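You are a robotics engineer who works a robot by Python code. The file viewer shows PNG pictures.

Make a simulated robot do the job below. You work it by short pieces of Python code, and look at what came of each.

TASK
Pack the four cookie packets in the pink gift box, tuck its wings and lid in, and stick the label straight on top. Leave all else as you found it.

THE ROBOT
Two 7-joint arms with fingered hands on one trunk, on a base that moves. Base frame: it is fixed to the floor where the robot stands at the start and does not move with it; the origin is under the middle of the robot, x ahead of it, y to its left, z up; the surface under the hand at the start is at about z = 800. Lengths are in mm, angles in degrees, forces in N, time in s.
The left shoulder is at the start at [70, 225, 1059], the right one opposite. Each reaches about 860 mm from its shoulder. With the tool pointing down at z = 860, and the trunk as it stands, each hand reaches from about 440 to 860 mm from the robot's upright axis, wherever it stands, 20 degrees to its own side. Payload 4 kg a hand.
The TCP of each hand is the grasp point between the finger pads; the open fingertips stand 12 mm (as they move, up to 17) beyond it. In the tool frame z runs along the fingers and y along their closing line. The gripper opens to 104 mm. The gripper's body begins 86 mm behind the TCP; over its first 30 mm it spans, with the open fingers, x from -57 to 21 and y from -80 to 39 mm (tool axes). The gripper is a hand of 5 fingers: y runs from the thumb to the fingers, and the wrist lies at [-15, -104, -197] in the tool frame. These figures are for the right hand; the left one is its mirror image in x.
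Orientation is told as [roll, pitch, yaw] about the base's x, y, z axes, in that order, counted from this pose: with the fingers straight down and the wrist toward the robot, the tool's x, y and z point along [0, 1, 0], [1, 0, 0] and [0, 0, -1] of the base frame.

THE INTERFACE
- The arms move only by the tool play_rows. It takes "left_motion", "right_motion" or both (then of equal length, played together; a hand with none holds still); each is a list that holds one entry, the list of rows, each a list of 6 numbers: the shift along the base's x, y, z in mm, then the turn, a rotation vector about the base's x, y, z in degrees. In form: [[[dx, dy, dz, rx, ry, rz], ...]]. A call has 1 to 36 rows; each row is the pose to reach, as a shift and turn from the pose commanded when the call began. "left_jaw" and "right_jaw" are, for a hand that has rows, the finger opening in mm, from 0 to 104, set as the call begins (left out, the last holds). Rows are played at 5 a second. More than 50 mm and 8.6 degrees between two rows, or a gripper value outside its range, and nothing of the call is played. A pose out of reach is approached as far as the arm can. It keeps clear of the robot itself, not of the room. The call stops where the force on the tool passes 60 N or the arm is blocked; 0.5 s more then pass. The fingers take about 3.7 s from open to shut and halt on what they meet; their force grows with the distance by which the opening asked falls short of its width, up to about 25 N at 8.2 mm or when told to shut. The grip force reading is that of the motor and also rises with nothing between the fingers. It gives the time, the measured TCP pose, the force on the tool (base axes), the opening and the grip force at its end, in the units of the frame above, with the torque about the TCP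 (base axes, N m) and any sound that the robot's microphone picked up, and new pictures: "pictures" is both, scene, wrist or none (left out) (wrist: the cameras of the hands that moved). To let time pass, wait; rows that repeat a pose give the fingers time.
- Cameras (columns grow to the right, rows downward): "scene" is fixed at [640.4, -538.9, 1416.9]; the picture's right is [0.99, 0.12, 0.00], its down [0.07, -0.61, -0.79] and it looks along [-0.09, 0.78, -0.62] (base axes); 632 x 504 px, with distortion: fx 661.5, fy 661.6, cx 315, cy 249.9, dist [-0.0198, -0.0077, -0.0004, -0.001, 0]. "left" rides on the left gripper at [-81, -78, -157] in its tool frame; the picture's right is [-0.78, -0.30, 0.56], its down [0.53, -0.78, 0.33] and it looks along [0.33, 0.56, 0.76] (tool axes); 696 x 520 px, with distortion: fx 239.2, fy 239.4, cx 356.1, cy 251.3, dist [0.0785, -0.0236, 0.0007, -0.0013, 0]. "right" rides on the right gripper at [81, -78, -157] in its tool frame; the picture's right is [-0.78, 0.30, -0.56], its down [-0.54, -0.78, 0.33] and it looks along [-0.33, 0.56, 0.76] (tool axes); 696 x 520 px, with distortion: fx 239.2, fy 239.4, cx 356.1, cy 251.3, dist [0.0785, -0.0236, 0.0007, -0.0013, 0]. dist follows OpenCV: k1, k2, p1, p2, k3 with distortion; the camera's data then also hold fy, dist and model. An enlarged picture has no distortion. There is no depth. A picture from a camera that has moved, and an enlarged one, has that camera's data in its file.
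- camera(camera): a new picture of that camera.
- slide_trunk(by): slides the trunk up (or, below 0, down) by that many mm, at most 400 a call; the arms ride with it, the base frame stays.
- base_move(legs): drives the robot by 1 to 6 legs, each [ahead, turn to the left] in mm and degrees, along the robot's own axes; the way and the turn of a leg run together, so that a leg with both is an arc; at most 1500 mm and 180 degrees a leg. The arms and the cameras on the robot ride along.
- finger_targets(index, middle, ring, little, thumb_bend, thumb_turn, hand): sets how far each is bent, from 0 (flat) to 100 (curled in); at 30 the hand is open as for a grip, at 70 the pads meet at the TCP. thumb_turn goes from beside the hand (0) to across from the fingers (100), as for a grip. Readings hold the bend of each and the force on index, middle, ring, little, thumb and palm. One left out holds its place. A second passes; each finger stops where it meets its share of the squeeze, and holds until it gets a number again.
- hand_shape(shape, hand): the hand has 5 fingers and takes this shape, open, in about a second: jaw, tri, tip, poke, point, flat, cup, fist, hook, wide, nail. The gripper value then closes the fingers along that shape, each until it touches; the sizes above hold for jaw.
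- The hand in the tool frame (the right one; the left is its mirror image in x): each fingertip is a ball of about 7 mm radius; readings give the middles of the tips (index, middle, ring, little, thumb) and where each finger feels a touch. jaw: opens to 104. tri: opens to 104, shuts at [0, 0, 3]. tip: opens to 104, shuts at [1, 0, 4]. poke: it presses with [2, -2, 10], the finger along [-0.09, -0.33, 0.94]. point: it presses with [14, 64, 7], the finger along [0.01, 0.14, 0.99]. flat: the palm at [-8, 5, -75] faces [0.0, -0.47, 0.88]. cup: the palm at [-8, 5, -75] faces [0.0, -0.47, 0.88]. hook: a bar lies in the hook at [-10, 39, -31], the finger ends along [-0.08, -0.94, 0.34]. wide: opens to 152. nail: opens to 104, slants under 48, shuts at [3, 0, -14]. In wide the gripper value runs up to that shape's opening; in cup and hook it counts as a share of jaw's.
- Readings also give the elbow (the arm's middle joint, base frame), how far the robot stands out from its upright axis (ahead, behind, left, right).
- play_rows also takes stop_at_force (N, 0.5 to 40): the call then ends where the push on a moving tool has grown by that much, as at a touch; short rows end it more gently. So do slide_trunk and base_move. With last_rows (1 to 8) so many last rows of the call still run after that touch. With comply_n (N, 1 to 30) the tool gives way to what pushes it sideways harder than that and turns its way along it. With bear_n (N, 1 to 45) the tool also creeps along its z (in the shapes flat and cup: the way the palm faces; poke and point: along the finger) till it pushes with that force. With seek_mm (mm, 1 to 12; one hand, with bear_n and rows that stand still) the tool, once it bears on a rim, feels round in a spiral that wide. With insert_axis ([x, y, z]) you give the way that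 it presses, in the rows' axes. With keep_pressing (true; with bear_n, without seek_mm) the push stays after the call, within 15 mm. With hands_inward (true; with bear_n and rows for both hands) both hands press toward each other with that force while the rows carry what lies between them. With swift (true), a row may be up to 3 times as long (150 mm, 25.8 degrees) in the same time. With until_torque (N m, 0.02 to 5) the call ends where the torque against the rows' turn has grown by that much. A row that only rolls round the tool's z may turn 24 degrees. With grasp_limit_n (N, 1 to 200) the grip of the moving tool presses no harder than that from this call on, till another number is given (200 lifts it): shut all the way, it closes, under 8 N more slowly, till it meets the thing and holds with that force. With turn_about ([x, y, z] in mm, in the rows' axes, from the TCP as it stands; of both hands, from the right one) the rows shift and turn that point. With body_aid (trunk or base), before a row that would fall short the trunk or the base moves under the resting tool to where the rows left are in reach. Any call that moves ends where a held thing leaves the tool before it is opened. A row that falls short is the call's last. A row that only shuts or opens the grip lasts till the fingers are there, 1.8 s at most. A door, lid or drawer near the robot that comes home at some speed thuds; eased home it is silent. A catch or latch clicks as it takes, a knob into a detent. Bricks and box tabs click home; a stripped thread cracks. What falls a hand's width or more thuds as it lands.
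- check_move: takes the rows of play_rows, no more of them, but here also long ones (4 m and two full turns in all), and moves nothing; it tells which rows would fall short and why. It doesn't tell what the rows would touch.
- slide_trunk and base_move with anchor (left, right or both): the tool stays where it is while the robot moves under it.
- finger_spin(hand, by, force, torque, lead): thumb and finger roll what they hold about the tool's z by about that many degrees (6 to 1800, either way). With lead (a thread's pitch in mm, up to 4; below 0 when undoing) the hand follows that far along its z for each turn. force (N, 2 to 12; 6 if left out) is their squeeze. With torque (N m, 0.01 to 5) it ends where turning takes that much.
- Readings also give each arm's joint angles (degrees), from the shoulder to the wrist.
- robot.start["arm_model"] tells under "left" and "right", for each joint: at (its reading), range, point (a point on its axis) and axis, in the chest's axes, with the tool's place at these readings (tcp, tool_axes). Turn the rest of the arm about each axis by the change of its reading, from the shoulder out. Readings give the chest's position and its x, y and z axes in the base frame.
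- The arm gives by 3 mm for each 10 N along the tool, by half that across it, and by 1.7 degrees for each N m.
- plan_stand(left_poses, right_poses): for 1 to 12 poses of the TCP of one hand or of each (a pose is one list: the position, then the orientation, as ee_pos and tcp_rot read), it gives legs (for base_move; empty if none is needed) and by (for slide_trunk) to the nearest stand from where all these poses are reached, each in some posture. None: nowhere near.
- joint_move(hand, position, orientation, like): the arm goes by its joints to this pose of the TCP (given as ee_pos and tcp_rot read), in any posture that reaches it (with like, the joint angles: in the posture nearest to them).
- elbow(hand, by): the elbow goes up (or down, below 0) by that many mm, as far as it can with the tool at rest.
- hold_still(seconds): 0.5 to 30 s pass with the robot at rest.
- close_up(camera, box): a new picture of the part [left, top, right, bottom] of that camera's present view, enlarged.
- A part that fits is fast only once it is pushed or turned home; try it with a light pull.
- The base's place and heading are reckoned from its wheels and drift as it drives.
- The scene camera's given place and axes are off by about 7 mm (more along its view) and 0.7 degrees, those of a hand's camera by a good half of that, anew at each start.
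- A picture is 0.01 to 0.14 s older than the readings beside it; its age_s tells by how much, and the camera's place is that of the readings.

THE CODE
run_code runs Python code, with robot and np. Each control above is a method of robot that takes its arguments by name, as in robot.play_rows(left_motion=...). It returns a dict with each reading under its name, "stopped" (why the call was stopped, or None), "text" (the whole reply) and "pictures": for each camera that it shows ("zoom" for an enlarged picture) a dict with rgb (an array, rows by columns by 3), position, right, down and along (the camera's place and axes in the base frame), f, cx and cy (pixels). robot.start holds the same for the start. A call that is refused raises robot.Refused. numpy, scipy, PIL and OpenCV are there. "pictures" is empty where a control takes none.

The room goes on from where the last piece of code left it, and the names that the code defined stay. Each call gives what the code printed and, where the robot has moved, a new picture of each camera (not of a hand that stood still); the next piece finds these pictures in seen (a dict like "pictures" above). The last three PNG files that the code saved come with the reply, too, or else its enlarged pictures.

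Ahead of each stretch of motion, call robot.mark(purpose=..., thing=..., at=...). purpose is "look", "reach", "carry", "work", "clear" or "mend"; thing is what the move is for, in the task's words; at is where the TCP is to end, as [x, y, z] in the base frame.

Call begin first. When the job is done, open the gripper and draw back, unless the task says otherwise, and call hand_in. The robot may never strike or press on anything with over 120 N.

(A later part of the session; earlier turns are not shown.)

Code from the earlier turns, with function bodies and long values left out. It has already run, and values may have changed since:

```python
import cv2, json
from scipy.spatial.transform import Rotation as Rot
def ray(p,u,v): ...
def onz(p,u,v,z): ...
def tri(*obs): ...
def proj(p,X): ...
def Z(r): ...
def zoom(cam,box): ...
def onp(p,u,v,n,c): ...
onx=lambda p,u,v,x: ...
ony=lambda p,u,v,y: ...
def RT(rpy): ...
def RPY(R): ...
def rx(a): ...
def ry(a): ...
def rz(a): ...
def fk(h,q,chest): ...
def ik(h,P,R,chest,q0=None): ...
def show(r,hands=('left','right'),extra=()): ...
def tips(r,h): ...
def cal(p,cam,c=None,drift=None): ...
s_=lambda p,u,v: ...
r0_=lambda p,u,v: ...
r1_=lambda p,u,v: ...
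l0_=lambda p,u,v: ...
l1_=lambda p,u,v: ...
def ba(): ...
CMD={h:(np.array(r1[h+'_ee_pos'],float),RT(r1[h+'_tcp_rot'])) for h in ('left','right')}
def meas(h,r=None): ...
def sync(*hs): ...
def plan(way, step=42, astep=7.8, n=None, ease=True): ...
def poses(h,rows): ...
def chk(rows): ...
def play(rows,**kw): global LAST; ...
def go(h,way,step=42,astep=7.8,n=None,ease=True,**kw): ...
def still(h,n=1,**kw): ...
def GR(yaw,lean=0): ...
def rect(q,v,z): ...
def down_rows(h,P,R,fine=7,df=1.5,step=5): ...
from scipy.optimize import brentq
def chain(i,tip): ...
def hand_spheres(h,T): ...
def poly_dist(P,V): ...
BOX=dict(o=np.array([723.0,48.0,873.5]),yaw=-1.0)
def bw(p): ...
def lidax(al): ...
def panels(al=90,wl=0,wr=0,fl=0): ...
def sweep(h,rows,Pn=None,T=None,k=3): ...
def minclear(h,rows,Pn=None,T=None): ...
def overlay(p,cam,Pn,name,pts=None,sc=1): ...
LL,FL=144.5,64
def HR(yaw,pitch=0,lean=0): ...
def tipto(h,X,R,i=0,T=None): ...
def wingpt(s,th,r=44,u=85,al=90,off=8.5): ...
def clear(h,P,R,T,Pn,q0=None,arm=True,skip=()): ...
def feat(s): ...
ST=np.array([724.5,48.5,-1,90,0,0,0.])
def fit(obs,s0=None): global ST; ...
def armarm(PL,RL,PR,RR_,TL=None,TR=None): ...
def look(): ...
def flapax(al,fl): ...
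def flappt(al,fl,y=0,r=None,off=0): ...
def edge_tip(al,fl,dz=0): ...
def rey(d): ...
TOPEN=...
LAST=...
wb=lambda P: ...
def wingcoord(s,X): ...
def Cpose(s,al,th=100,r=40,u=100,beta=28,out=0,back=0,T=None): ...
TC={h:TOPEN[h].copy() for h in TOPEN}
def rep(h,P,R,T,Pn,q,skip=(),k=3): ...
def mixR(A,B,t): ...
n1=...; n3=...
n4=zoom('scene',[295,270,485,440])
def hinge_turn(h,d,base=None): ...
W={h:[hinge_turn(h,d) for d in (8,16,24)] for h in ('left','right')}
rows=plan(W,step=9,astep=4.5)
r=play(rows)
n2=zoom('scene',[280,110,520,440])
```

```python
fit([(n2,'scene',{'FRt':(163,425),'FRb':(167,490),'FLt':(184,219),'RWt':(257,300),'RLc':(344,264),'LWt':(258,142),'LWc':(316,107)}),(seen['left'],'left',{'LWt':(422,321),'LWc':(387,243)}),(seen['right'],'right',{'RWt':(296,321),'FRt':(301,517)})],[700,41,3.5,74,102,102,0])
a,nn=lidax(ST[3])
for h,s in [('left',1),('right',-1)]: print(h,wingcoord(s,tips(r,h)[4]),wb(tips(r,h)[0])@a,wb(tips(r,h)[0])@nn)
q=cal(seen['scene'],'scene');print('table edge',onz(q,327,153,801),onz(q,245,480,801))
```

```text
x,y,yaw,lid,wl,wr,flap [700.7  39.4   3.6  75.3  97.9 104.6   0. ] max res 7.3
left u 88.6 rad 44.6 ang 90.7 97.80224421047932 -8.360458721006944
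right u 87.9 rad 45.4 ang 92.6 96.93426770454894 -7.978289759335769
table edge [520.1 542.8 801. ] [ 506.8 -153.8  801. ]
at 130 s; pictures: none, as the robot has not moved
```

```python
sync()
def swing(h,d,shr,dR):
    P,R=CMD[h];ay=rz(BOX['yaw'])[:,1];Q=Rot.from_rotvec(-ay*np.radians(d)).as_matrix();aw=rz(BOX['yaw'])@lidax(ST[3])[0]
    return BOX['o']+Q@(P-shr*aw-BOX['o']),Rot.from_rotvec(-ay*np.radians(dR)).as_matrix()@R
W={h:[swing(h,*x) for x in [(4,2.5,4),(12,5,11),(24,6,21),(38,6,33)]] for h in ('left','right')}
rows=plan(W,step=9,astep=4.5)
for h in W: minclear(h,{h:rows[h][-1:]},{k:v for k,v in panels(37,102,102).items() if k in('Lo','Li','Ro','Ri')})
r=play(rows);show(r)
n2=zoom('scene',[250,170,500,440])
```

```text
[('Li', (7.3, 'thumbD', [616.0, 126.0, 914.0])), ('Lo', (8.7, 'thumbD', [616.0, 126.0, 914.0])), ('disp', (35.0, 'wrist', [616.0, 126.0, 914.0])), ('table', (40.0, 'forearm', [616.0, 126.0, 914.0]))]
[('Ri', (6.6, 'thumbD', [628.0, -56.0, 911.0])), ('Ro', (7.3, 'thumbD', [628.0, -56.0, 911.0])), ('table', (37.4, 'forearm', [628.0, -56.0, 911.0])), ('Li', (180.6, 'indexD', [628.0, -56.0, 911.0]))]
t 131.9 stopped None
  left ee_pos [614.5, 127.2, 911.6]
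  left tcp_rot [-53.4, -47.6, -41.3]
  left wrist_force [-0.6, 0.8, 1.4]
  left gripper_width 46.1
  left finger forces [1.3, 0.0, 0.0, 0.0, 1.2, 0.0]
  left bend [52.0, 93.0, 95.0, 96.0, 52.0, 100.0]
  left fingertips [[0.5, 29.6, 4.5], [8.6, -4.1, -47.9], [24.7, -6.4, -56.2], [37.2, -9.2, -61.8], [0.0, -31.4, 3.5]]
  left joint angles [12.1, 13.0, 8.6, 90.5, 108.0, -88.1, -42.8]
  left elbow [311.3, 305.5, 848.6]
  right ee_pos [628.6, -56.4, 910.9]
  right tcp_rot [54.5, -47.9, 47.8]
  right wrist_force [0.7, -2.7, 2.3]
  right gripper_width 43.2
  right finger forces [1.5, 0.0, 0.1, 0.0, 1.0, 0.0]
  right bend [52.0, 93.0, 95.0, 96.0, 53.0, 100.0]
  right fingertips [[1.4, 29.9, 4.7], [-9.2, -4.0, -47.6], [-25.2, -7.2, -54.9], [-36.7, -8.6, -62.1], [0.5, -30.8, 2.8]]
  right joint angles [19.0, 14.3, -7.5, 83.9, 112.6, -81.7, -46.5]
  right elbow [346.6, -304.1, 862.8]
  | left_touch: [[-1.2, 25.3, 7.4], -, -, -, [-0.6, -27.1, 7.5]]
  | right_touch: [[0.8, 24.6, 6.6], -, -, -, [-0.5, -26.6, 8.6]]
  | left joints allow a turn about the tool's z of: [120.0, -240.0]
  | right joints allow a turn about the tool's z of: [240.0, -110.0]
  | robot x, y, heading: [156.4, -0.7, -0.4]
  | chest position: [154.9, -0.2, 1157.9]
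at 132 s; pictures: scene, right, left, 197_zoom.png
```

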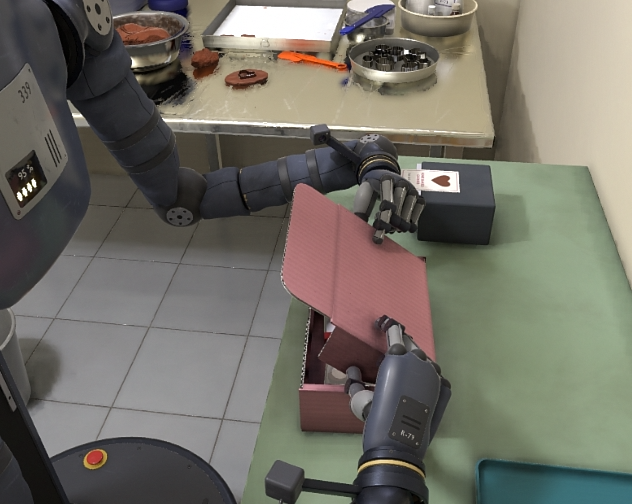

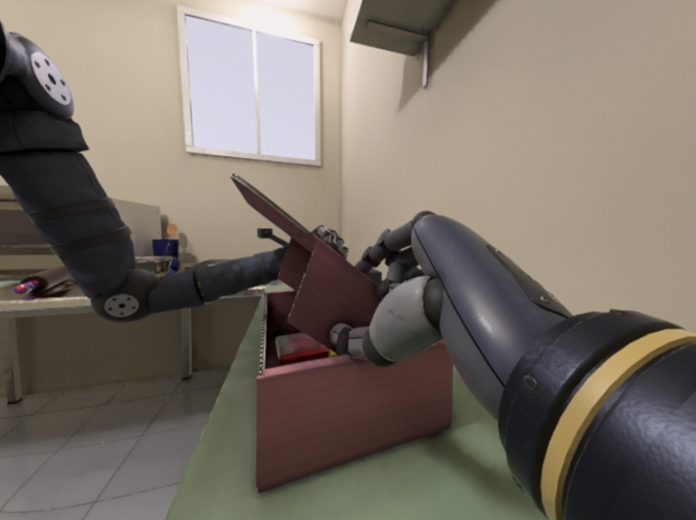

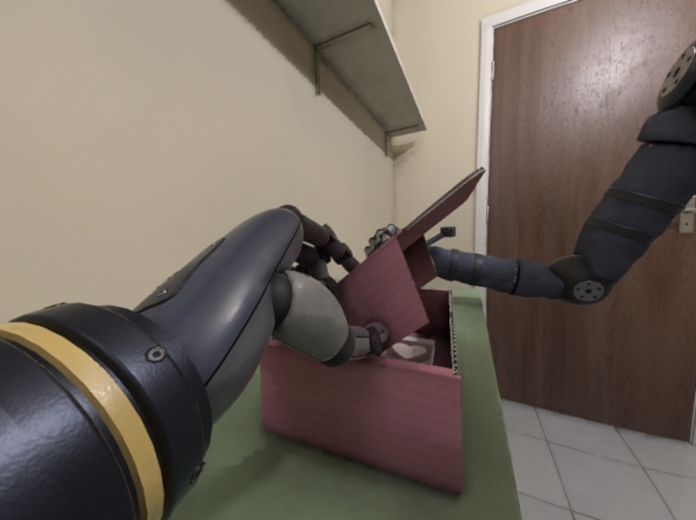

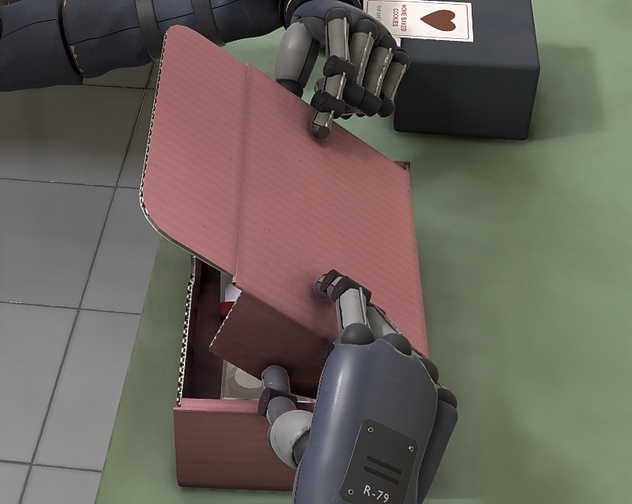

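```python
fit([(n2,'scene',{'FRt':(173,408),'FRb':(178,486),'BLt':(409,162),'RWt':(209,354),'RLc':(235,279),'LLc':(249,64)}),(seen['left'],'left',{'LWt':(429,322),'FLt':(461,377),'FLb':(462,493),'BLb':(263,431)}),(seen['right'],'right',{'RWt':(287,321),'FRt':(257,378),'FRb':(257,492),'BRb':(452,428)})],[700,40,3.5,37,102,102,0])
a,nn=lidax(ST[3])
for h,s in [('left',1),('right',-1)]: print(h,wingcoord(s,tips(r,h)[4]),wb(tips(r,h)[0])@a,wb(tips(r,h)[0])@nn,wb(tips(r,h)[0]))
sync();by=BOX['yaw']
def lidpt(al,u,y,off=8.5): a,nn=lidax(al);return bw(u*a-off*nn+[0,y,0])
def sideR(s,al,p): return rz(by)@ry(al)@HR(-90*s,-p)
al0=ST[3]
wL=[tipto('left',lidpt(al0-2,90,77),sideR(1,28,45)),tipto('left',lidpt(26,88,80),sideR(1,18,36)),tipto('left',lidpt(14,87,81),sideR(1,8,33)),tipto('left',lidpt(5,86,81),sideR(1,2,33)),tipto('left',lidpt(3,86,81),sideR(1,0,33))]
TO={'right':TOPEN['right'].copy()};TO['right'][0]=[0,58,3]
wR=[tipto('right',lidpt(al0-2,90,-77,10),sideR(-1,28,45)),([615,-45,965],HR(68,-24,14)),([590,10,962],HR(42,-12,7)),([570,58,935],HR(18,-5,1)),tipto('right',bw([-192,40,27]),HR(8,-2),4,TO['right'])]
rows=plan({'left':wL,'right':wR},step=35);chk(rows)
ql=qr=None
for (PL,RL),(PR,RR_) in zip(poses('left',rows),poses('right',rows)):
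    X=wb(PL+RL@np.array(LAST['left_fingertips'][0]));al=np.degrees(np.arctan2(X[2],-X[0])-np.arcsin(8.5/np.hypot(X[0],X[2])));Pn=panels(al,90,90)
    o,ql=clear('left',PL,RL,LAST['left_fingertips'],Pn,ql,skip=[('lid','indexD')]);o2,qr=clear('right',PR,RR_,TO['right'],Pn,qr);o3,_=clear('right',PR,RR_,LAST['right_fingertips'],Pn,arm=False)
    f=lambda o:[(a_,float(b[0]),b[1]) for a_,b in sorted(o.items(),key=lambda x:x[1][0])[:1]]
    print(round(al),f(o),f(o3),f(o2),armarm(PL,RL,PR,RR_,TR=TO['right']))
```

```text
x,y,yaw,lid,wl,wr,flap [698.9  39.8   3.2  38.1  93.9  98.1   0. ] max res 4.5
left u 83.7 rad 47.8 ang 91.0 87.80673199220988 -5.362430628133806 [-65.8  74.   58.4]
right u 80.7 rad 45.2 ang 90.4 86.50835341808357 -7.194104859700679 [-63.7 -74.   59. ]
21 rows: every row is in reach
left fingertips at the last pose, as now bent (base frame): [[609.0, 115.0, 887.0], [614.0, 173.0, 912.0], [630.0, 180.0, 917.0], [642.0, 186.0, 921.0], [606.0, 167.0, 855.0]]
right fingertips at the last pose, as now bent (base frame): [[592.0, 83.0, 901.0], [558.0, 68.0, 953.0], [557.0, 52.0, 960.0], [557.0, 39.0, 967.0], [531.0, 73.0, 901.0]]
36 [('wingL', -5.1, 'thumbD')] [('wingR', -4.3, 'thumbD')] [('Ro', 0.5, 'thumbD')] (124.5, 'indexD', 'indexD')
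36 [('wingL', 2.8, 'thumbD')] [('lid', 0.8, 'indexD')] [('Ro', 11.1, 'thumbD')] (124.3, 'indexD', 'indexD')
36 [('wingL', 7.4, 'thumbD')] [('lid', 1.7, 'indexD')] [('lid', 15.6, 'middleM')] (123.2, 'indexD', 'indexD')
35 [('wingL', 9.4, 'thumbD')] [('lid', 5.0, 'indexD')] [('lid', 19.7, 'middleM')] (121.2, 'indexD', 'indexD')
34 [('wingL', 11.1, 'thumbD')] [('wingR', 8.6, 'thumbD')] [('lid', 25.6, 'middleM')] (119.9, 'indexD', 'indexD')
33 [('wingL', 12.4, 'thumbD')] [('wingR', 7.3, 'thumbD')] [('wingR', 30.6, 'thumbD')] (118.9, 'indexD', 'indexD')
32 [('wingL', 13.5, 'thumbD')] [('lid', 5.2, 'thumbD')] [('wingR', 28.8, 'thumbD')] (117.6, 'indexM', 'indexD')
30 [('Lo', 13.0, 'thumbD')] [('lid', 5.8, 'thumbD')] [('wingR', 26.1, 'thumbD')] (116.1, 'indexM', 'indexD')
29 [('Lo', 12.0, 'thumbD')] [('lid', 9.9, 'thumbD')] [('lid', 22.5, 'thumbD')] (114.6, 'indexM', 'indexD')
27 [('Lo', 11.0, 'thumbD')] [('lid', 14.4, 'thumbD')] [('lid', 19.2, 'thumbD')] (112.5, 'indexM', 'indexD')
25 [('Lo', 10.1, 'thumbD')] [('lid', 17.6, 'thumbD')] [('lid', 15.2, 'thumbD')] (108.7, 'indexM', 'indexD')
22 [('Lo', 8.9, 'thumbD')] [('lid', 21.5, 'thumbD')] [('lid', 9.6, 'thumbD')] (100.5, 'indexM', 'indexD')
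19 [('Lo', 8.1, 'thumbD')] [('lid', 26.7, 'thumbD')] [('flap', 14.1, 'thumbD')] (89.8, 'indexM', 'indexD')
16 [('Lo', 8.0, 'thumbD')] [('lid', 32.5, 'thumbD')] [('flap', 21.4, 'thumbD')] (79.1, 'indexM', 'indexD')
13 [('Lo', 8.2, 'thumbD')] [('flap', 37.3, 'thumbD')] [('flap', 27.6, 'thumbD')] (70.6, 'indexM', 'indexD')
11 [('Lo', 8.2, 'thumbD')] [('flap', 39.7, 'thumbD')] [('flap', 31.4, 'thumbD')] (62.7, 'indexM', 'indexD')
8 [('Lo', 8.2, 'thumbD')] [('flap', 39.4, 'thumbD')] [('flap', 32.8, 'thumbD')] (54.2, 'indexM', 'indexD')
6 [('Lo', 8.2, 'thumbD')] [('flap', 36.3, 'thumbD')] [('flap', 31.4, 'thumbD')] (44.9, 'indexM', 'indexD')
4 [('Lo', 8.2, 'thumbD')] [('flap', 28.8, 'thumbD')] [('flap', 25.5, 'thumbD')] (34.2, 'indexM', 'indexD')
3 [('Lo', 8.2, 'thumbD')] [('flap', 16.4, 'thumbD')] [('flap', 14.2, 'thumbD')] (24.5, 'indexM', 'indexD')
3 [('Lo', 8.2, 'thumbD')] [('flap', 9.6, 'thumbD')] [('flap', 7.9, 'thumbD')] (20.5, 'indexM', 'indexD')
at 132 s; pictures: scene
```

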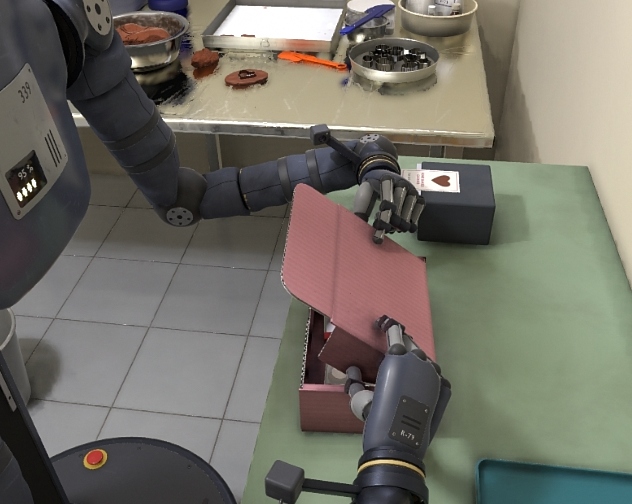

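```python
wL=[tipto('left',lidpt(al0-3,86.5,77),sideR(1,28,45)),tipto('left',lidpt(24,84,80),sideR(1,18,36)),tipto('left',lidpt(12,83,81),sideR(1,8,33)),tipto('left',lidpt(4,83,81),sideR(1,2,33)),tipto('left',lidpt(2,83,81),sideR(1,0,33))]
wR=[tipto('right',lidpt(al0-2,87,-77,10),sideR(-1,28,45)),([615,-48,971],HR(68,-24,14)),([590,8,967],HR(42,-12,7)),([570,58,936],HR(18,-5,1)),tipto('right',bw([-192,40,25]),HR(8,-2),4,TO['right'])]
rows=plan({'left':wL,'right':wR},step=35)
robot.mark(purpose='work',thing='lid of the gift box',at=wL[-1][0].round().tolist())
r=play(rows,right_jaw=104);show(r)
n1=zoom('left',[200,130,600,430]);n2=zoom('scene',[230,200,480,440]);n3=zoom('right',[130,100,530,460])
```

```text
t 137.3 stopped None
  left ee_pos [610.0, 142.5, 875.1]
  left tcp_rot [-0.3, -33.4, -86.6]
  left wrist_force [0.4, 1.4, 3.0]
  left gripper_width 44.2
  left finger forces [2.6, 0.0, 0.0, 0.1, 0.0, 0.0]
  left bend [53.0, 93.0, 95.0, 96.0, 53.0, 100.0]
  left fingertips [[0.7, 28.3, 3.5], [8.6, -4.1, -47.9], [24.7, -6.4, -56.2], [37.2, -9.2, -61.8], [0.0, -31.4, 3.5]]
  left joint angles [15.3, 22.2, 0.4, 99.9, 93.0, -92.2, -64.4]
  left elbow [323.7, 347.9, 867.9]
  right ee_pos [562.5, 78.0, 904.3]
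  right tcp_rot [0.2, -1.9, 8.1]
  right wrist_force [0.0, 0.0, 0.1]
  right gripper_width 96.0
  right finger forces [0.0, 0.1, 0.1, 0.0, 0.1, 0.0]
  right bend [30.0, 93.0, 95.0, 96.0, 32.0, 97.0]
  right fingertips [[-0.2, 58.8, 2.7], [-9.2, -4.0, -47.6], [-25.2, -7.2, -54.9], [-36.7, -8.6, -62.1], [-0.2, -59.6, 1.0]]
  right joint angles [45.1, 1.5, -66.8, 118.9, 9.6, -114.9, 65.1]
  right elbow [463.9, -215.1, 933.3]
  | left_touch: [[-2.1, 28.1, 10.1], -, -, -, -]
  | left joints allow a turn about the tool's z of: [130.0, -130.0]
  | right joints allow a turn about the tool's z of: [0.0, -250.0]
  | robot x, y, heading: [156.4, -0.7, -0.4]
  | chest position: [154.8, -0.2, 1158.4]
at 140 s; pictures: scene, right, left, 202_zoom.png, 203_zoom.png, 204_zoom.png
```

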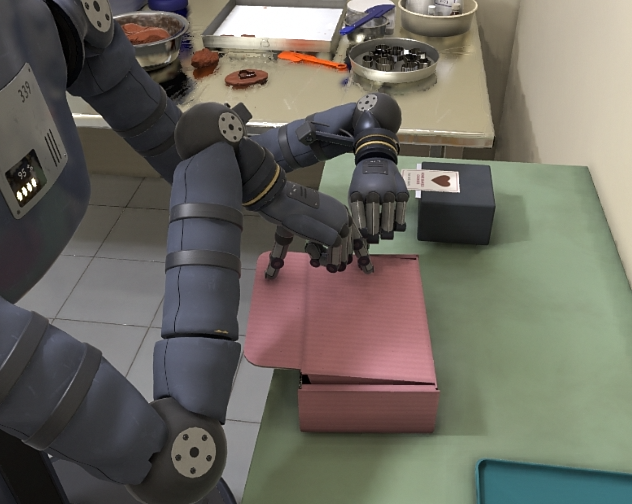

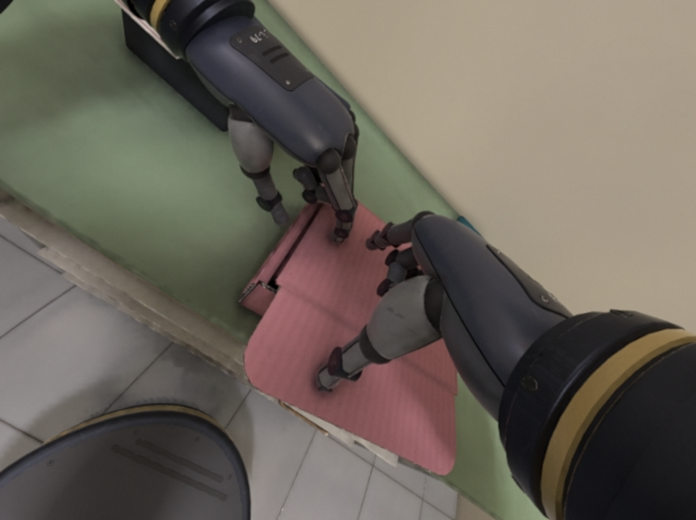

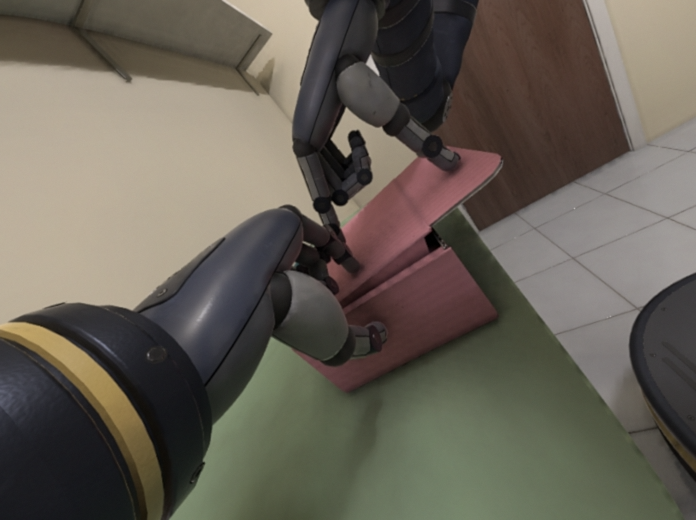

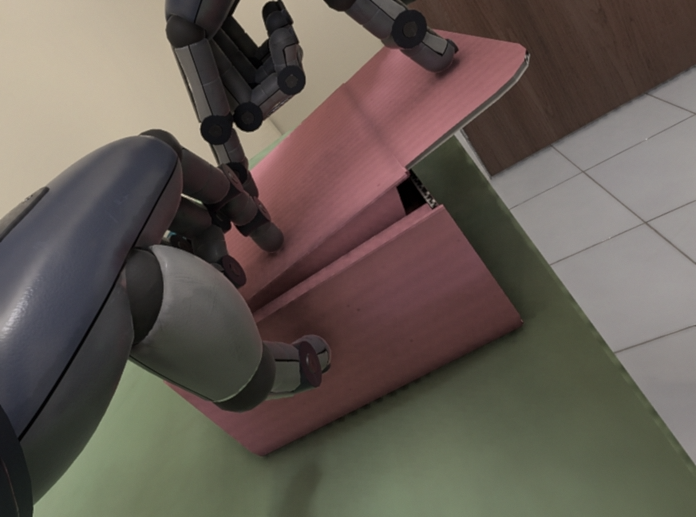

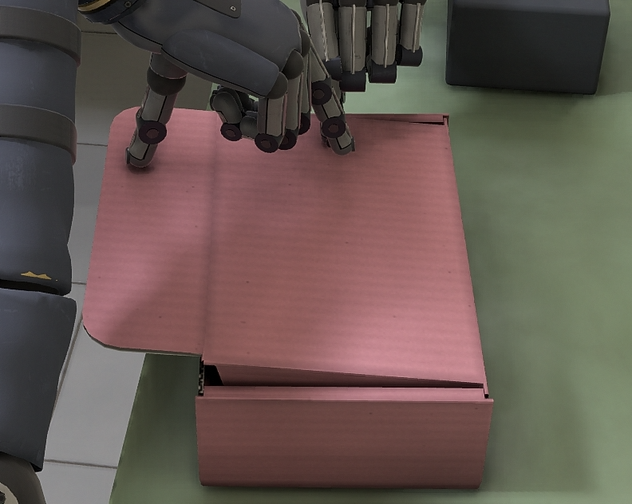

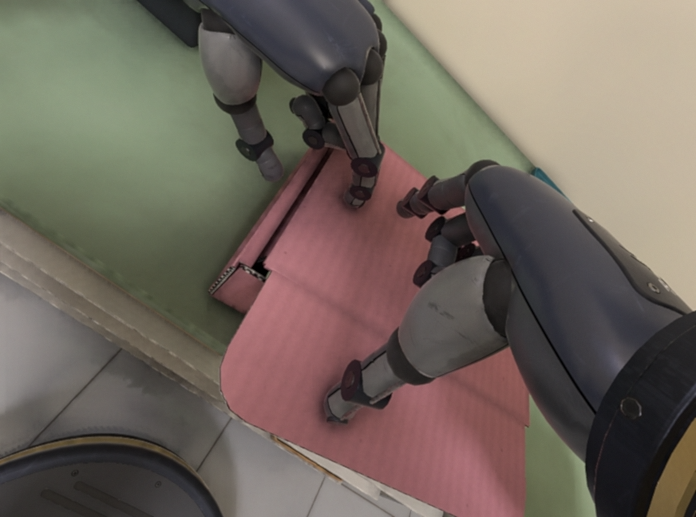

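```python
obs=[(n2,'scene',{'FRt':(195,399),'FRb':(201,486),'BRt':(493,401),'BRb':(478,487),'BLt':(448,114),'RLc':(203,362)}),(n1,'left',{'FLt':(443,206),'FLb':(522,325),'BLb':(259,457),'LLc':(407,171)}),(n3,'right',{'FLt':(238,262),'FLb':(208,291),'LLc':(264,265),'RLc':(529,426)})]
fit(obs,[699,40,3.5,5,90,90,0])
for o in obs: fit([o],ST)
fit(obs,ST)
q=cal(n2,'scene');print([wb(onz(q,*uv,873.5)) for uv in [(447,127),(487,384),(195,399),(493,401)]])
print(wb(tips(LAST,'left')),wb(tips(LAST,'right')))
```

```text
x,y,yaw,lid,wl,wr,flap [694.   43.4   5.3   5.5  90.   90.    0. ] max res 2.9
x,y,yaw,lid,wl,wr,flap [694.4  43.4   5.2   5.5  90.   90.    0. ] max res 1.9
x,y,yaw,lid,wl,wr,flap [694.5  45.2   5.9   6.2  90.   90.    0. ] max res 2.1
x,y,yaw,lid,wl,wr,flap [693.9  41.5   4.8   5.1  90.   90.    0. ] max res 1.9
x,y,yaw,lid,wl,wr,flap [694.   43.4   5.3   5.5  90.   90.    0. ] max res 2.9
[array([ -1.3, 103.4,   0.5]), array([  -0.7, -105.2,    0.5]), array([-149.5, -117.1,    0.5]), array([   1. , -116.2,    0.5])]
[[-74.6  80.9  14.8]
 [-64.6 135.9  39.8]
 [-48.2 141.8  45.4]
 [-35.5 146.7  48.5]
 [-73.6 130.7 -18.1]] [[ -68.9   49.3   30.6]
 [-132.8   37.    78.7]
 [-135.5   20.8   85.8]
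 [-136.5    9.2   93. ]
 [-187.1   43.5   28.3]]
at 140 s; pictures: none, as the robot has not moved
```

```python
sync();by=BOX['yaw'];RLh=sideR(1,0,36)
wL=[tipto('left',bw([-70,81,24]),RLh),tipto('left',bw([-25,81,24]),RLh),tipto('left',bw([-4,82,16]),RLh),tipto('left',bw([-4,82,9.5]),RLh)]
wR=[tipto('right',bw([-190,42,22]),HR(8,-2),4),tipto('right',bw([-192,42,15]),HR(8,-2),4),tipto('right',bw([-192,42,13]),HR(8,-2),4),tipto('right',bw([-192,42,13]),HR(8,-2),4)]
robot.mark(purpose='reach',thing='hinge edge of the gift box',at=wL[-1][0].round().tolist())
r=play(plan({'left':wL,'right':wR},step=14));show(r);print(wb(tips(r,'left')[[0,4]]),wb(tips(r,'right')[[0,4]]))
X=wb(tips(r,'left')[0])
if -7.5<X[0]<-1.5:
    robot.mark(purpose='work',thing='gift box (hold it down)',at=(wL[-1][0]-[0,0,4]).round().tolist())
    r=still('left',5,bear_n=9,keep_pressing=True,insert_axis=[0,0,-1]);show(r);print(wb(tips(r,'left')[[0,4]]))
```

```text
t 143.2 stopped None
  left ee_pos [680.3, 149.1, 866.4]
  left tcp_rot [0.1, -35.7, -84.7]
  left wrist_force [0.6, 0.1, 0.4]
  left gripper_width 46.3
  left finger forces [0.4, 0.0, 0.1, 0.0, 0.0, 0.1]
  left bend [52.0, 93.0, 95.0, 96.0, 53.0, 100.0]
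  left fingertips [[-0.2, 30.7, 3.4], [8.6, -4.1, -47.9], [24.7, -6.4, -56.2], [37.2, -9.2, -61.8], [0.0, -31.4, 3.5]]
  left joint angles [25.3, 20.2, -1.7, 82.9, 92.2, -91.2, -71.5]
  left elbow [376.6, 342.3, 887.8]
  right ee_pos [557.2, 74.8, 887.6]
  right tcp_rot [-0.3, -1.8, 7.7]
  right wrist_force [0.1, 0.5, 0.6]
  right gripper_width 94.3
  right finger forces [0.0, 0.1, 0.0, 0.1, 0.4, 0.0]
  right bend [30.0, 93.0, 95.0, 96.0, 6.0, 97.0]
  right fingertips [[-0.2, 58.8, 2.7], [-9.2, -4.0, -47.6], [-25.2, -7.2, -54.9], [-36.7, -8.6, -62.1], [-0.2, -59.6, 1.0]]
  right joint angles [43.5, 2.4, -68.5, 118.9, 7.9, -114.0, 65.9]
  right elbow [458.0, -217.4, 926.5]
  | left_touch: [[-0.1, 25.9, 9.1], -, -, -, -]
  | right_touch: [-, -, -, -, [0.4, -59.5, 8.0]]
  | left joints allow a turn about the tool's z of: [120.0, -140.0]
  | right joints allow a turn about the tool's z of: [0.0, -250.0]
  | robot x, y, heading: [156.3, -0.7, -0.4]
  | chest position: [155.0, -0.1, 1158.4]
[[ -4.   79.6   8.6]
 [ -3.8 129.9 -27.8]] [[ -74.4   46.2   13.7]
 [-192.7   41.3   11.7]]
t 145.2 stopped None
  left ee_pos [678.8, 151.9, 863.6]
  left tcp_rot [0.4, -36.6, -84.8]
  left wrist_force [0.0, 1.9, 9.6]
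  left gripper_width 47.7
  left finger forces [9.0, 0.0, 0.0, 0.0, 0.1, 0.0]
  left bend [50.0, 93.0, 95.0, 96.0, 52.0, 100.0]
  left fingertips [[-0.2, 31.5, 4.6], [8.6, -4.1, -47.9], [24.7, -6.4, -56.2], [37.2, -9.2, -61.8], [0.0, -31.4, 3.5]]
  left joint angles [24.9, 20.1, -1.4, 82.3, 92.7, -91.0, -72.7]
  left elbow [373.0, 339.7, 887.3]
  right ee_pos [556.6, 75.9, 888.6]
  right tcp_rot [-0.4, -1.8, 7.8]
  right wrist_force [0.0, -0.1, 1.4]
  right gripper_width 92.2
  right finger forces [0.0, 0.1, 0.1, 0.1, 0.8, 0.0]
  right bend [30.0, 93.0, 95.0, 96.0, 35.0, 98.0]
  right fingertips [[-0.2, 58.8, 2.7], [-9.2, -4.0, -47.6], [-25.2, -7.2, -54.9], [-36.7, -8.6, -62.1], [0.4, -59.4, 2.2]]
  right joint angles [43.5, 2.4, -68.5, 118.9, 7.9, -114.0, 65.9]
  right elbow [458.0, -217.4, 926.5]
  | left_touch: [[-1.1, 30.9, 9.6], -, -, -, -]
  | right_touch: [-, -, -, -, [-0.3, -58.8, 8.6]]
  | left joints allow a turn about the tool's z of: [120.0, -140.0]
  | robot x, y, heading: [156.4, -0.7, -0.3]
  | chest position: [154.8, 0.9, 1158.4]
[[ -5.3  81.4   5.7]
 [ -4.9 132.5 -30.9]]
at 146 s; pictures: scene, right, left
```

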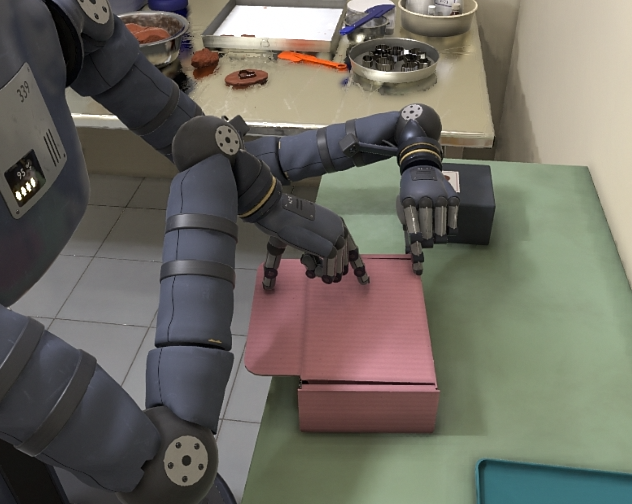

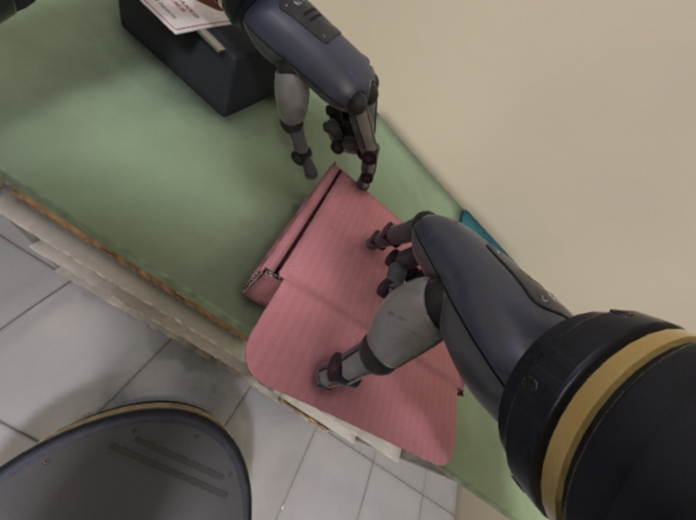

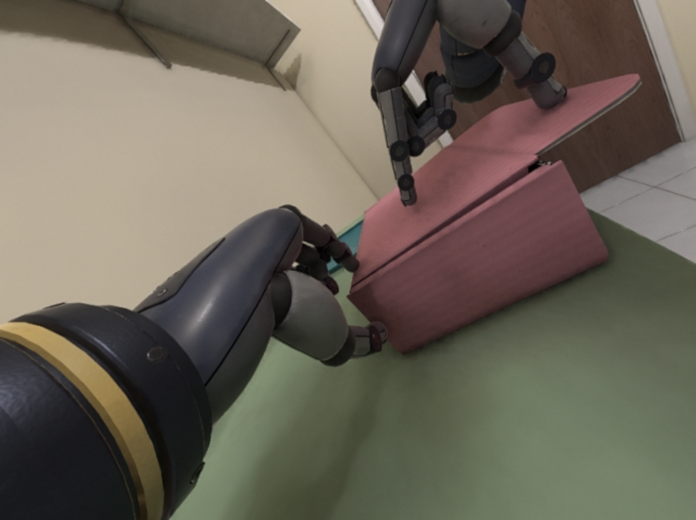

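```python
def lam_on_wall(sg,gap=1.5):
    s=np.radians(sg);return np.degrees(brentq(lambda l:(-LL*np.cos(l)+149)*-np.sin(s)+(LL*np.sin(l)+0.7)*np.cos(s)-gap,-0.05,0.28))
def thumbpt(lam,sg,s,y=42,off=7.5): return flappt(lam,lam+sg,y,s,off)
print([(sg,round(lam_on_wall(sg),1),wb(thumbpt(lam_on_wall(sg),sg,47))) for sg in (0,15,30,45,60,68)])
```

```text
[(0, np.float64(0.3), array([-191.5,   42. ,    8.3])), (15, np.float64(0.8), array([-191.8,   42. ,   -2.9])), (30, np.float64(1.5), array([-188.9,   42. ,  -13.3])), (45, np.float64(2.4), array([-182.9,   42. ,  -21.9])), (60, np.float64(4.3), array([-174.1,   42. ,  -26.2])), (68, np.float64(6.7), array([-168.1,   42. ,  -23.9]))]
at 146 s; pictures: none, as the robot has not moved
```

```python
sync('right')
wR=[tipto('right',thumbpt(l,sg,s),HR(8,-p),4) for l,sg,s,p in [(0.3,0,48.5,3),(0.8,15,48.5,9),(1.5,30,47.5,14),(2.8,45,46,19),(5.2,59,44,22)]]
rows=plan({'right':wR},step=5,astep=3);chk(rows)
print([wb(P+R@np.array(LAST['right_fingertips'][0])) for P,R in wR],min(armarm(*meas('left'),*b) for b in poses('right',rows)))
robot.mark(purpose='work',thing='front flap of the lid',at=wR[-1][0].round().tolist())
r=play(rows,stop_at_force=16);show(r);print(wb(tips(r,'left')[[0]]),wb(tips(r,'right')[[0,4]]))
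def look2(): return zoom('left',[320,50,696,370]),zoom('scene',[230,200,480,440]),zoom('right',[170,140,530,480])
n1,n2,n3=look2()
```

```text
9 rows: every row is in reach
right fingertips at the last pose, as now bent (base frame): [[627.0, 84.0, 897.0], [552.0, 64.0, 919.0], [549.0, 47.0, 924.0], [547.0, 35.0, 930.0], [521.0, 70.0, 854.0]]
[array([-75. ,  46.9,  13.9]), array([-76.6,  46.8,  14.7]), array([-74.6,  46.8,  14.6]), array([-70.3,  46.6,  17.8]), array([-63.3,  46.5,  23.1])] (53.1, 'indexM', 'indexD')
t 150.4 stopped None
  left ee_pos [680.3, 148.2, 863.9]
  left tcp_rot [0.5, -36.6, -84.8]
  left wrist_force [3.0, -0.3, 9.6]
  left gripper_width 44.6
  left finger forces [9.3, 0.1, 0.0, 0.0, 0.0, 0.0]
  left bend [52.0, 93.0, 95.0, 96.0, 52.0, 100.0]
  left fingertips [[0.5, 29.6, 3.7], [8.6, -4.1, -47.9], [24.7, -6.4, -56.2], [37.2, -9.2, -61.8], [0.0, -31.4, 3.5]]
  left joint angles [25.0, 20.0, -1.5, 82.2, 92.6, -90.8, -72.7]
  left elbow [374.8, 337.7, 886.4]
  right ee_pos [567.0, 75.7, 879.6]
  right tcp_rot [0.3, -21.5, 8.2]
  right wrist_force [-5.8, -0.1, 5.6]
  right gripper_width 90.0
  right finger forces [0.0, 0.0, 0.0, 0.0, 9.1, 0.0]
  right bend [30.0, 93.0, 95.0, 96.0, 38.0, 97.0]
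  right fingertips [[-0.2, 58.8, 2.7], [-9.2, -4.0, -47.6], [-25.2, -7.2, -54.9], [-36.7, -8.6, -62.1], [1.3, -60.6, 0.4]]
  right joint angles [42.9, 8.3, -82.6, 122.4, -13.3, -104.5, 73.3]
  right elbow [451.8, -254.5, 921.5]
  | left_touch: [[-0.7, 29.5, 10.3], -, -, -, -]
  | right_touch: [-, -, -, -, [-0.1, -60.3, 4.9]]
  | right joints allow a turn about the tool's z of: [30.0, -270.0]
  | robot x, y, heading: [156.3, -0.7, -0.4]
  | chest position: [153.0, -0.7, 1159.1]
[[-3.4 79.6  5.6]] [[ -67.8   46.5   25.6]
 [-179.7   42.4  -16. ]]
at 153 s; pictures: scene, right, 211_zoom.png, 212_zoom.png, 213_zoom.png
```

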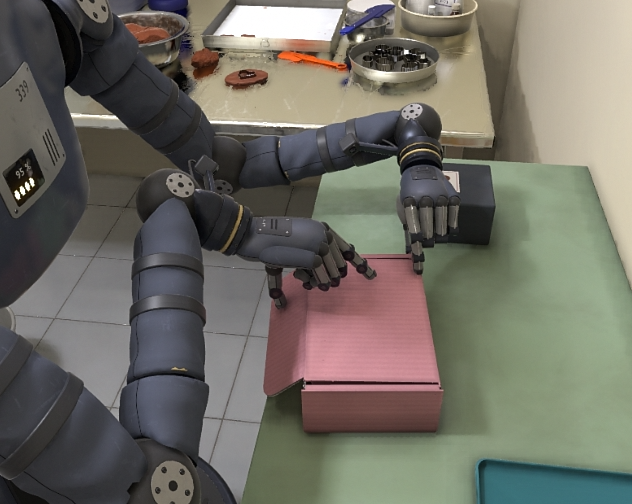

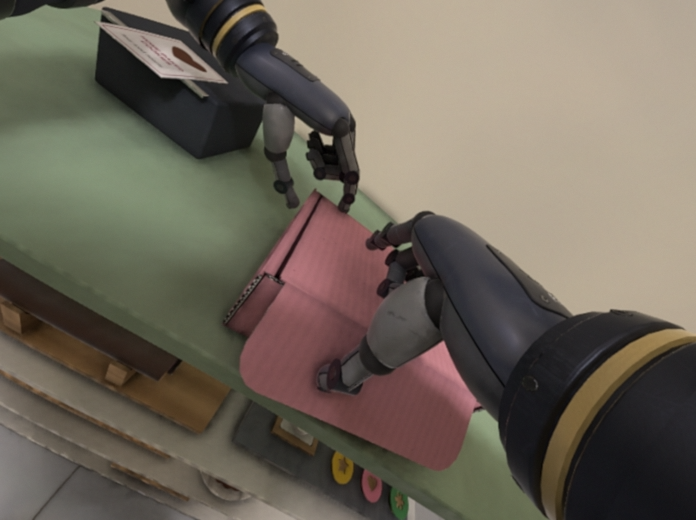

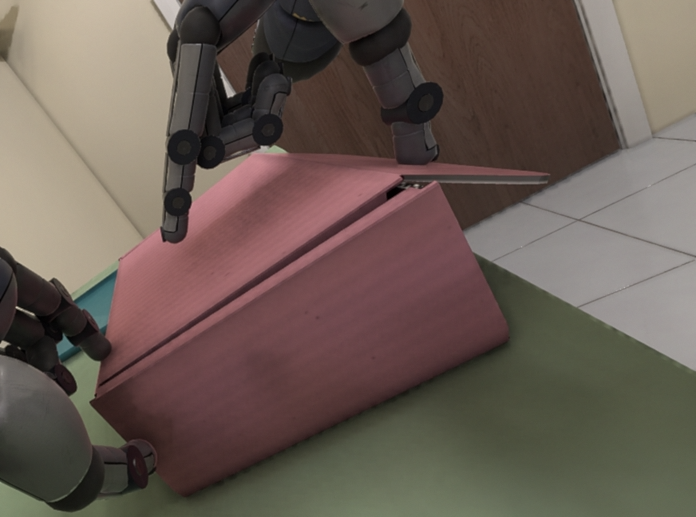

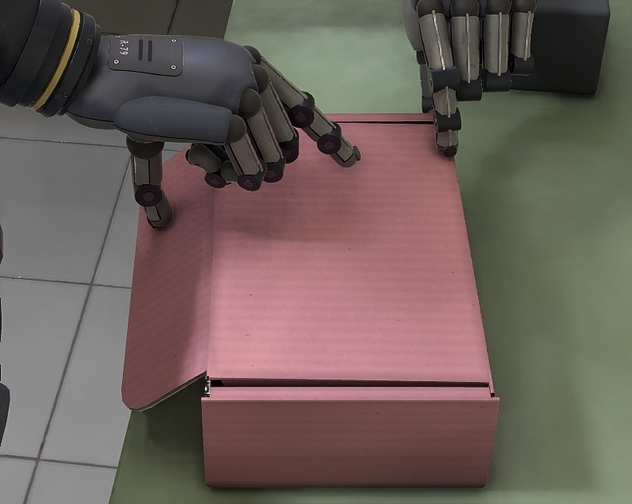

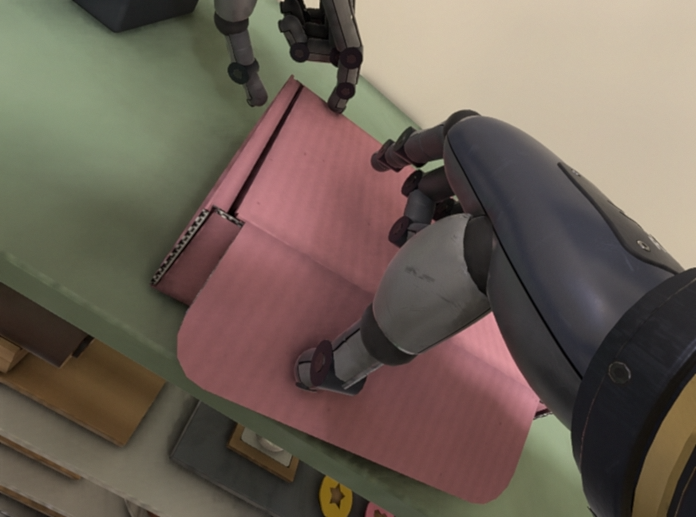

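```python
_feat=feat
def feat(s):
    F=_feat(s);x,y,yw,al,wl,wr,fl=s;a,nn=lidax(al);f=a*np.cos(np.radians(fl))+nn*np.sin(np.radians(fl))
    return F
fit([(n2,'scene',{'FRt':(201,399),'FRb':(207,487),'BRt':(499,399),'BRb':(484,485),'RLc':(207,374)}),(n1,'left',{'FLt':(439,184),'FLb':(510,340),'BLb':(184,496),'BLt':(90,401),'LLc':(400,177)}),(n3,'right',{'FLt':(205,206),'FLb':(151,283),'BLt':(292,74),'LLc':(237,215)})],[696,43,6,2,90,90,40])
def over3(al,fl):
    Pn={k:v for k,v in panels(al,90,90,fl).items() if k in('lid','flap','front')}
    overlay(n1,'left',Pn,'o1.png');overlay(n2,'scene',Pn,'o2.png');overlay(n3,'right',Pn,'o3.png')
X=wb(tips(LAST,'right')[4]);c=LL*lidax(ST[3])[0];d=X-c;sg=np.degrees(np.arctan2(-d[2],-d[0])+np.arcsin(6.5/np.hypot(d[0],d[2])));print(X,sg,np.hypot(d[0],d[2]),wb(tips(LAST,'left')[0]))
over3(ST[3],ST[3]+sg)
```

```text
x,y,yaw,lid,wl,wr,flap [695.2  45.9   6.2   0.8  90.   90.   40. ] max res 4.5
[-180.4   42.8  -16. ] 35.77595371353542 40.16950423623817 [-3.6 77.3  5.6]
at 153 s; pictures: o1.png, o2.png, o3.png
```

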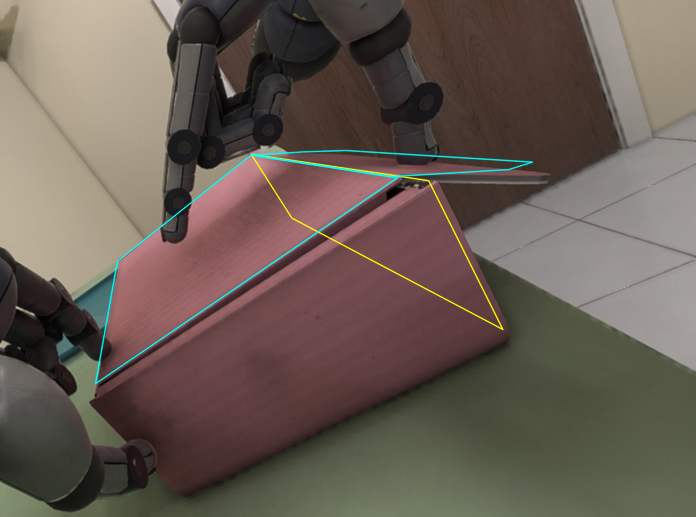

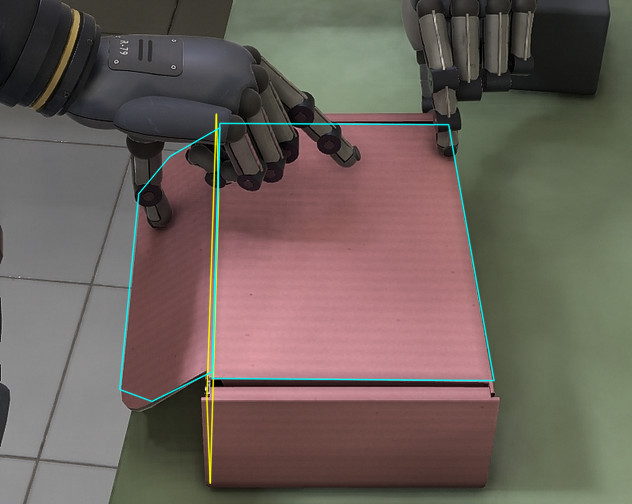

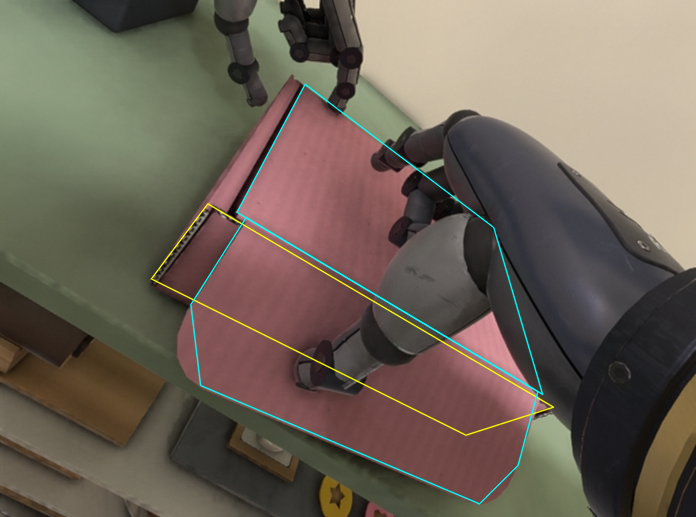

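```python
tt=np.array([0.4,-59.4,2.2]);TT=np.array(LAST['right_fingertips']);TT[4]=tt
print(wb(CMD['right'][0]+CMD['right'][1]@tt))
wR=[tipto('right',bw([x,42.5,z]),HR(8,-p),4,TT) for x,z,p in [(-168,-20.5,21),(-163,-17.5,20),(-159.5,-12.5,19)]]
rows=plan({'right':wR},step=4,astep=3)
r=play(rows,stop_at_force=8);show(r);print(wb(tips(r,'left')[[0]]),wb(tips(r,'right')[[0,4]]))
n1,n2,n3=look2()
```

```text
[-173.8   42.3  -20.8]
t 156.7 stopped None
  left ee_pos [681.0, 149.6, 864.2]
  left tcp_rot [0.6, -36.6, -84.7]
  left wrist_force [3.6, 2.4, 8.9]
  left gripper_width 45.3
  left finger forces [9.6, 0.1, 0.1, 0.0, 0.0, 0.1]
  left bend [52.0, 93.0, 95.0, 96.0, 52.0, 100.0]
  left fingertips [[-0.3, 30.4, 3.8], [8.6, -4.1, -47.9], [24.7, -6.4, -56.2], [37.2, -9.2, -61.8], [0.0, -31.4, 3.5]]
  left joint angles [25.0, 20.1, -1.4, 82.2, 92.6, -90.8, -72.7]
  left elbow [374.8, 337.7, 886.4]
  right ee_pos [583.2, 77.6, 883.7]
  right tcp_rot [0.4, -19.0, 8.4]
  right wrist_force [-6.7, -0.5, 2.9]
  right gripper_width 89.2
  right finger forces [0.0, 0.0, 0.1, 0.0, 6.1, 0.0]
  right bend [30.0, 93.0, 95.0, 96.0, 38.0, 97.0]
  right fingertips [[-0.2, 58.8, 2.7], [-9.2, -4.0, -47.6], [-25.2, -7.2, -54.9], [-36.7, -8.6, -62.1], [1.3, -60.6, 0.4]]
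  right joint angles [44.1, 7.9, -78.8, 120.3, -8.5, -103.0, 71.2]
  right elbow [457.1, -251.2, 923.2]
  | left_touch: [[-2.4, 29.8, 10.1], -, -, -, -]
  | right_touch: [-, -, -, -, [-0.2, -58.6, 5.0]]
  | right joints allow a turn about the tool's z of: [20.0, -270.0]
  | robot x, y, heading: [156.4, -0.7, -0.4]
  | chest position: [153.5, -0.2, 1159.1]
[[-3.5 77.9  6.3]] [[ -51.4   45.6   27.3]
 [-165.1   42.7   -9.4]]
at 159 s; pictures: scene, right, 216_zoom.png, 217_zoom.png, 218_zoom.png
```

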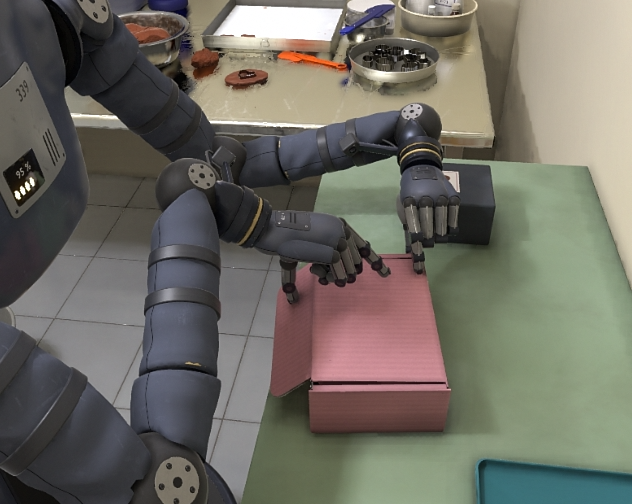

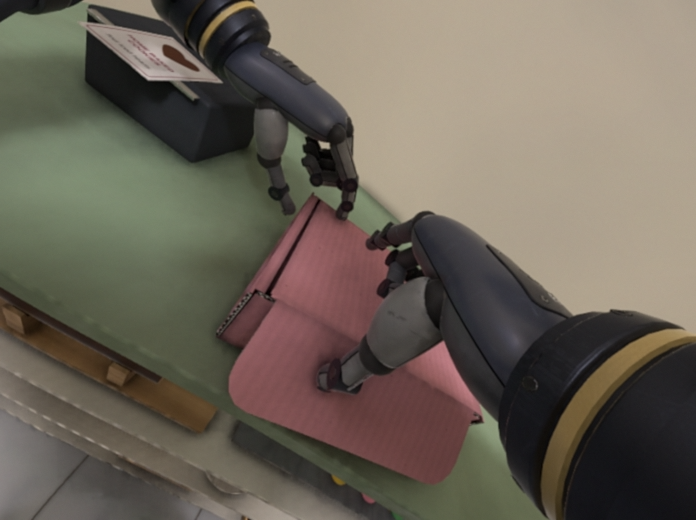

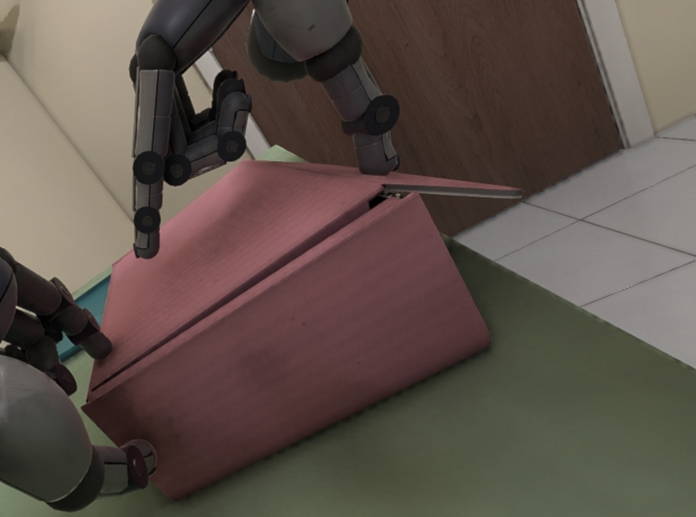

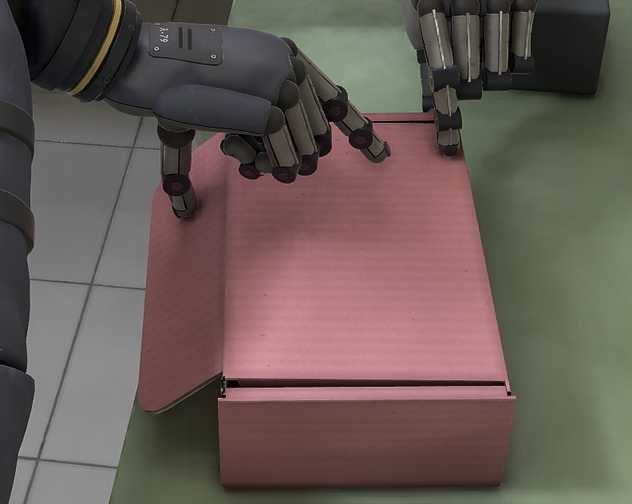

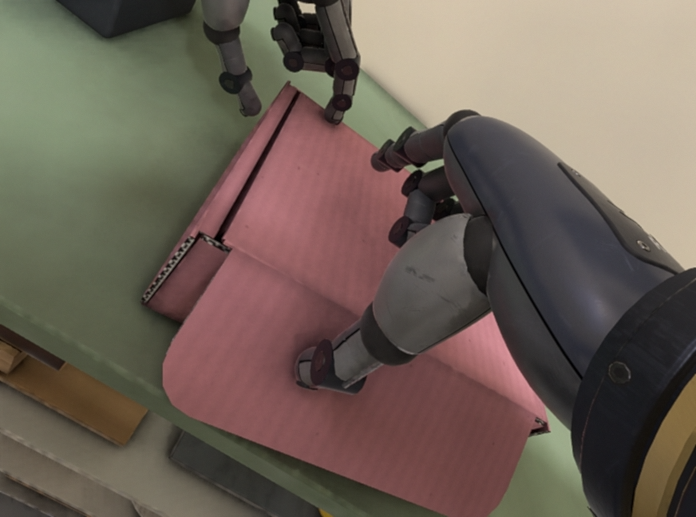

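```python
fit([(n2,'scene',{'FRt':(218,401),'FRb':(222,487),'BRt':(516,397),'BRb':(499,485),'RLc':(222,374)}),(n1,'left',{'FLt':(418,194),'FLb':(491,345),'BLb':(175,500),'BLt':(80,405),'LLc':(383,187)}),(n3,'right',{'FLt':(194,233),'FLb':(140,301),'BLt':(288,80),'LLc':(224,241)})],[703,45,7,1.5,90,90,44])
def cmdsync(h):
    t=robot.check_move(**{h+'_motion':[[[0,0,0,0,0,0]]]})['text'];F=np.array(json.loads(t[t.index('[['):t.rindex(']]')+2]))
    d=(F-tips(LAST,h)).mean(0);P,R=meas(h);CMD[h]=(P+d,R);print(h,'commanded - measured',d)
cmdsync('left');print(CMD['right'][0]-meas('right')[0]);cmdsync('right')
print(wb(tips(LAST,'left')[[0,4]]),wb(tips(LAST,'right')[[0,4]]),wb(CMD['right'][0]+CMD['right'][1]@tt))
```

```text
x,y,yaw,lid,wl,wr,flap [703.   47.    6.5   1.2  90.   90.   44. ] max res 3.1
left commanded - measured [-0.8 -0.7 -5.7]
[ 3.8  0.6 -1.8]
right commanded - measured [ 4.1  0.2 -1.9]
[[-11.   77.8   6.3]
 [ -9.6 127.6 -30.3]] [[ -59.    45.7   27.3]
 [-172.7   43.5   -9.4]] [-166.8   42.4  -12.7]
at 162 s; pictures: scene
```

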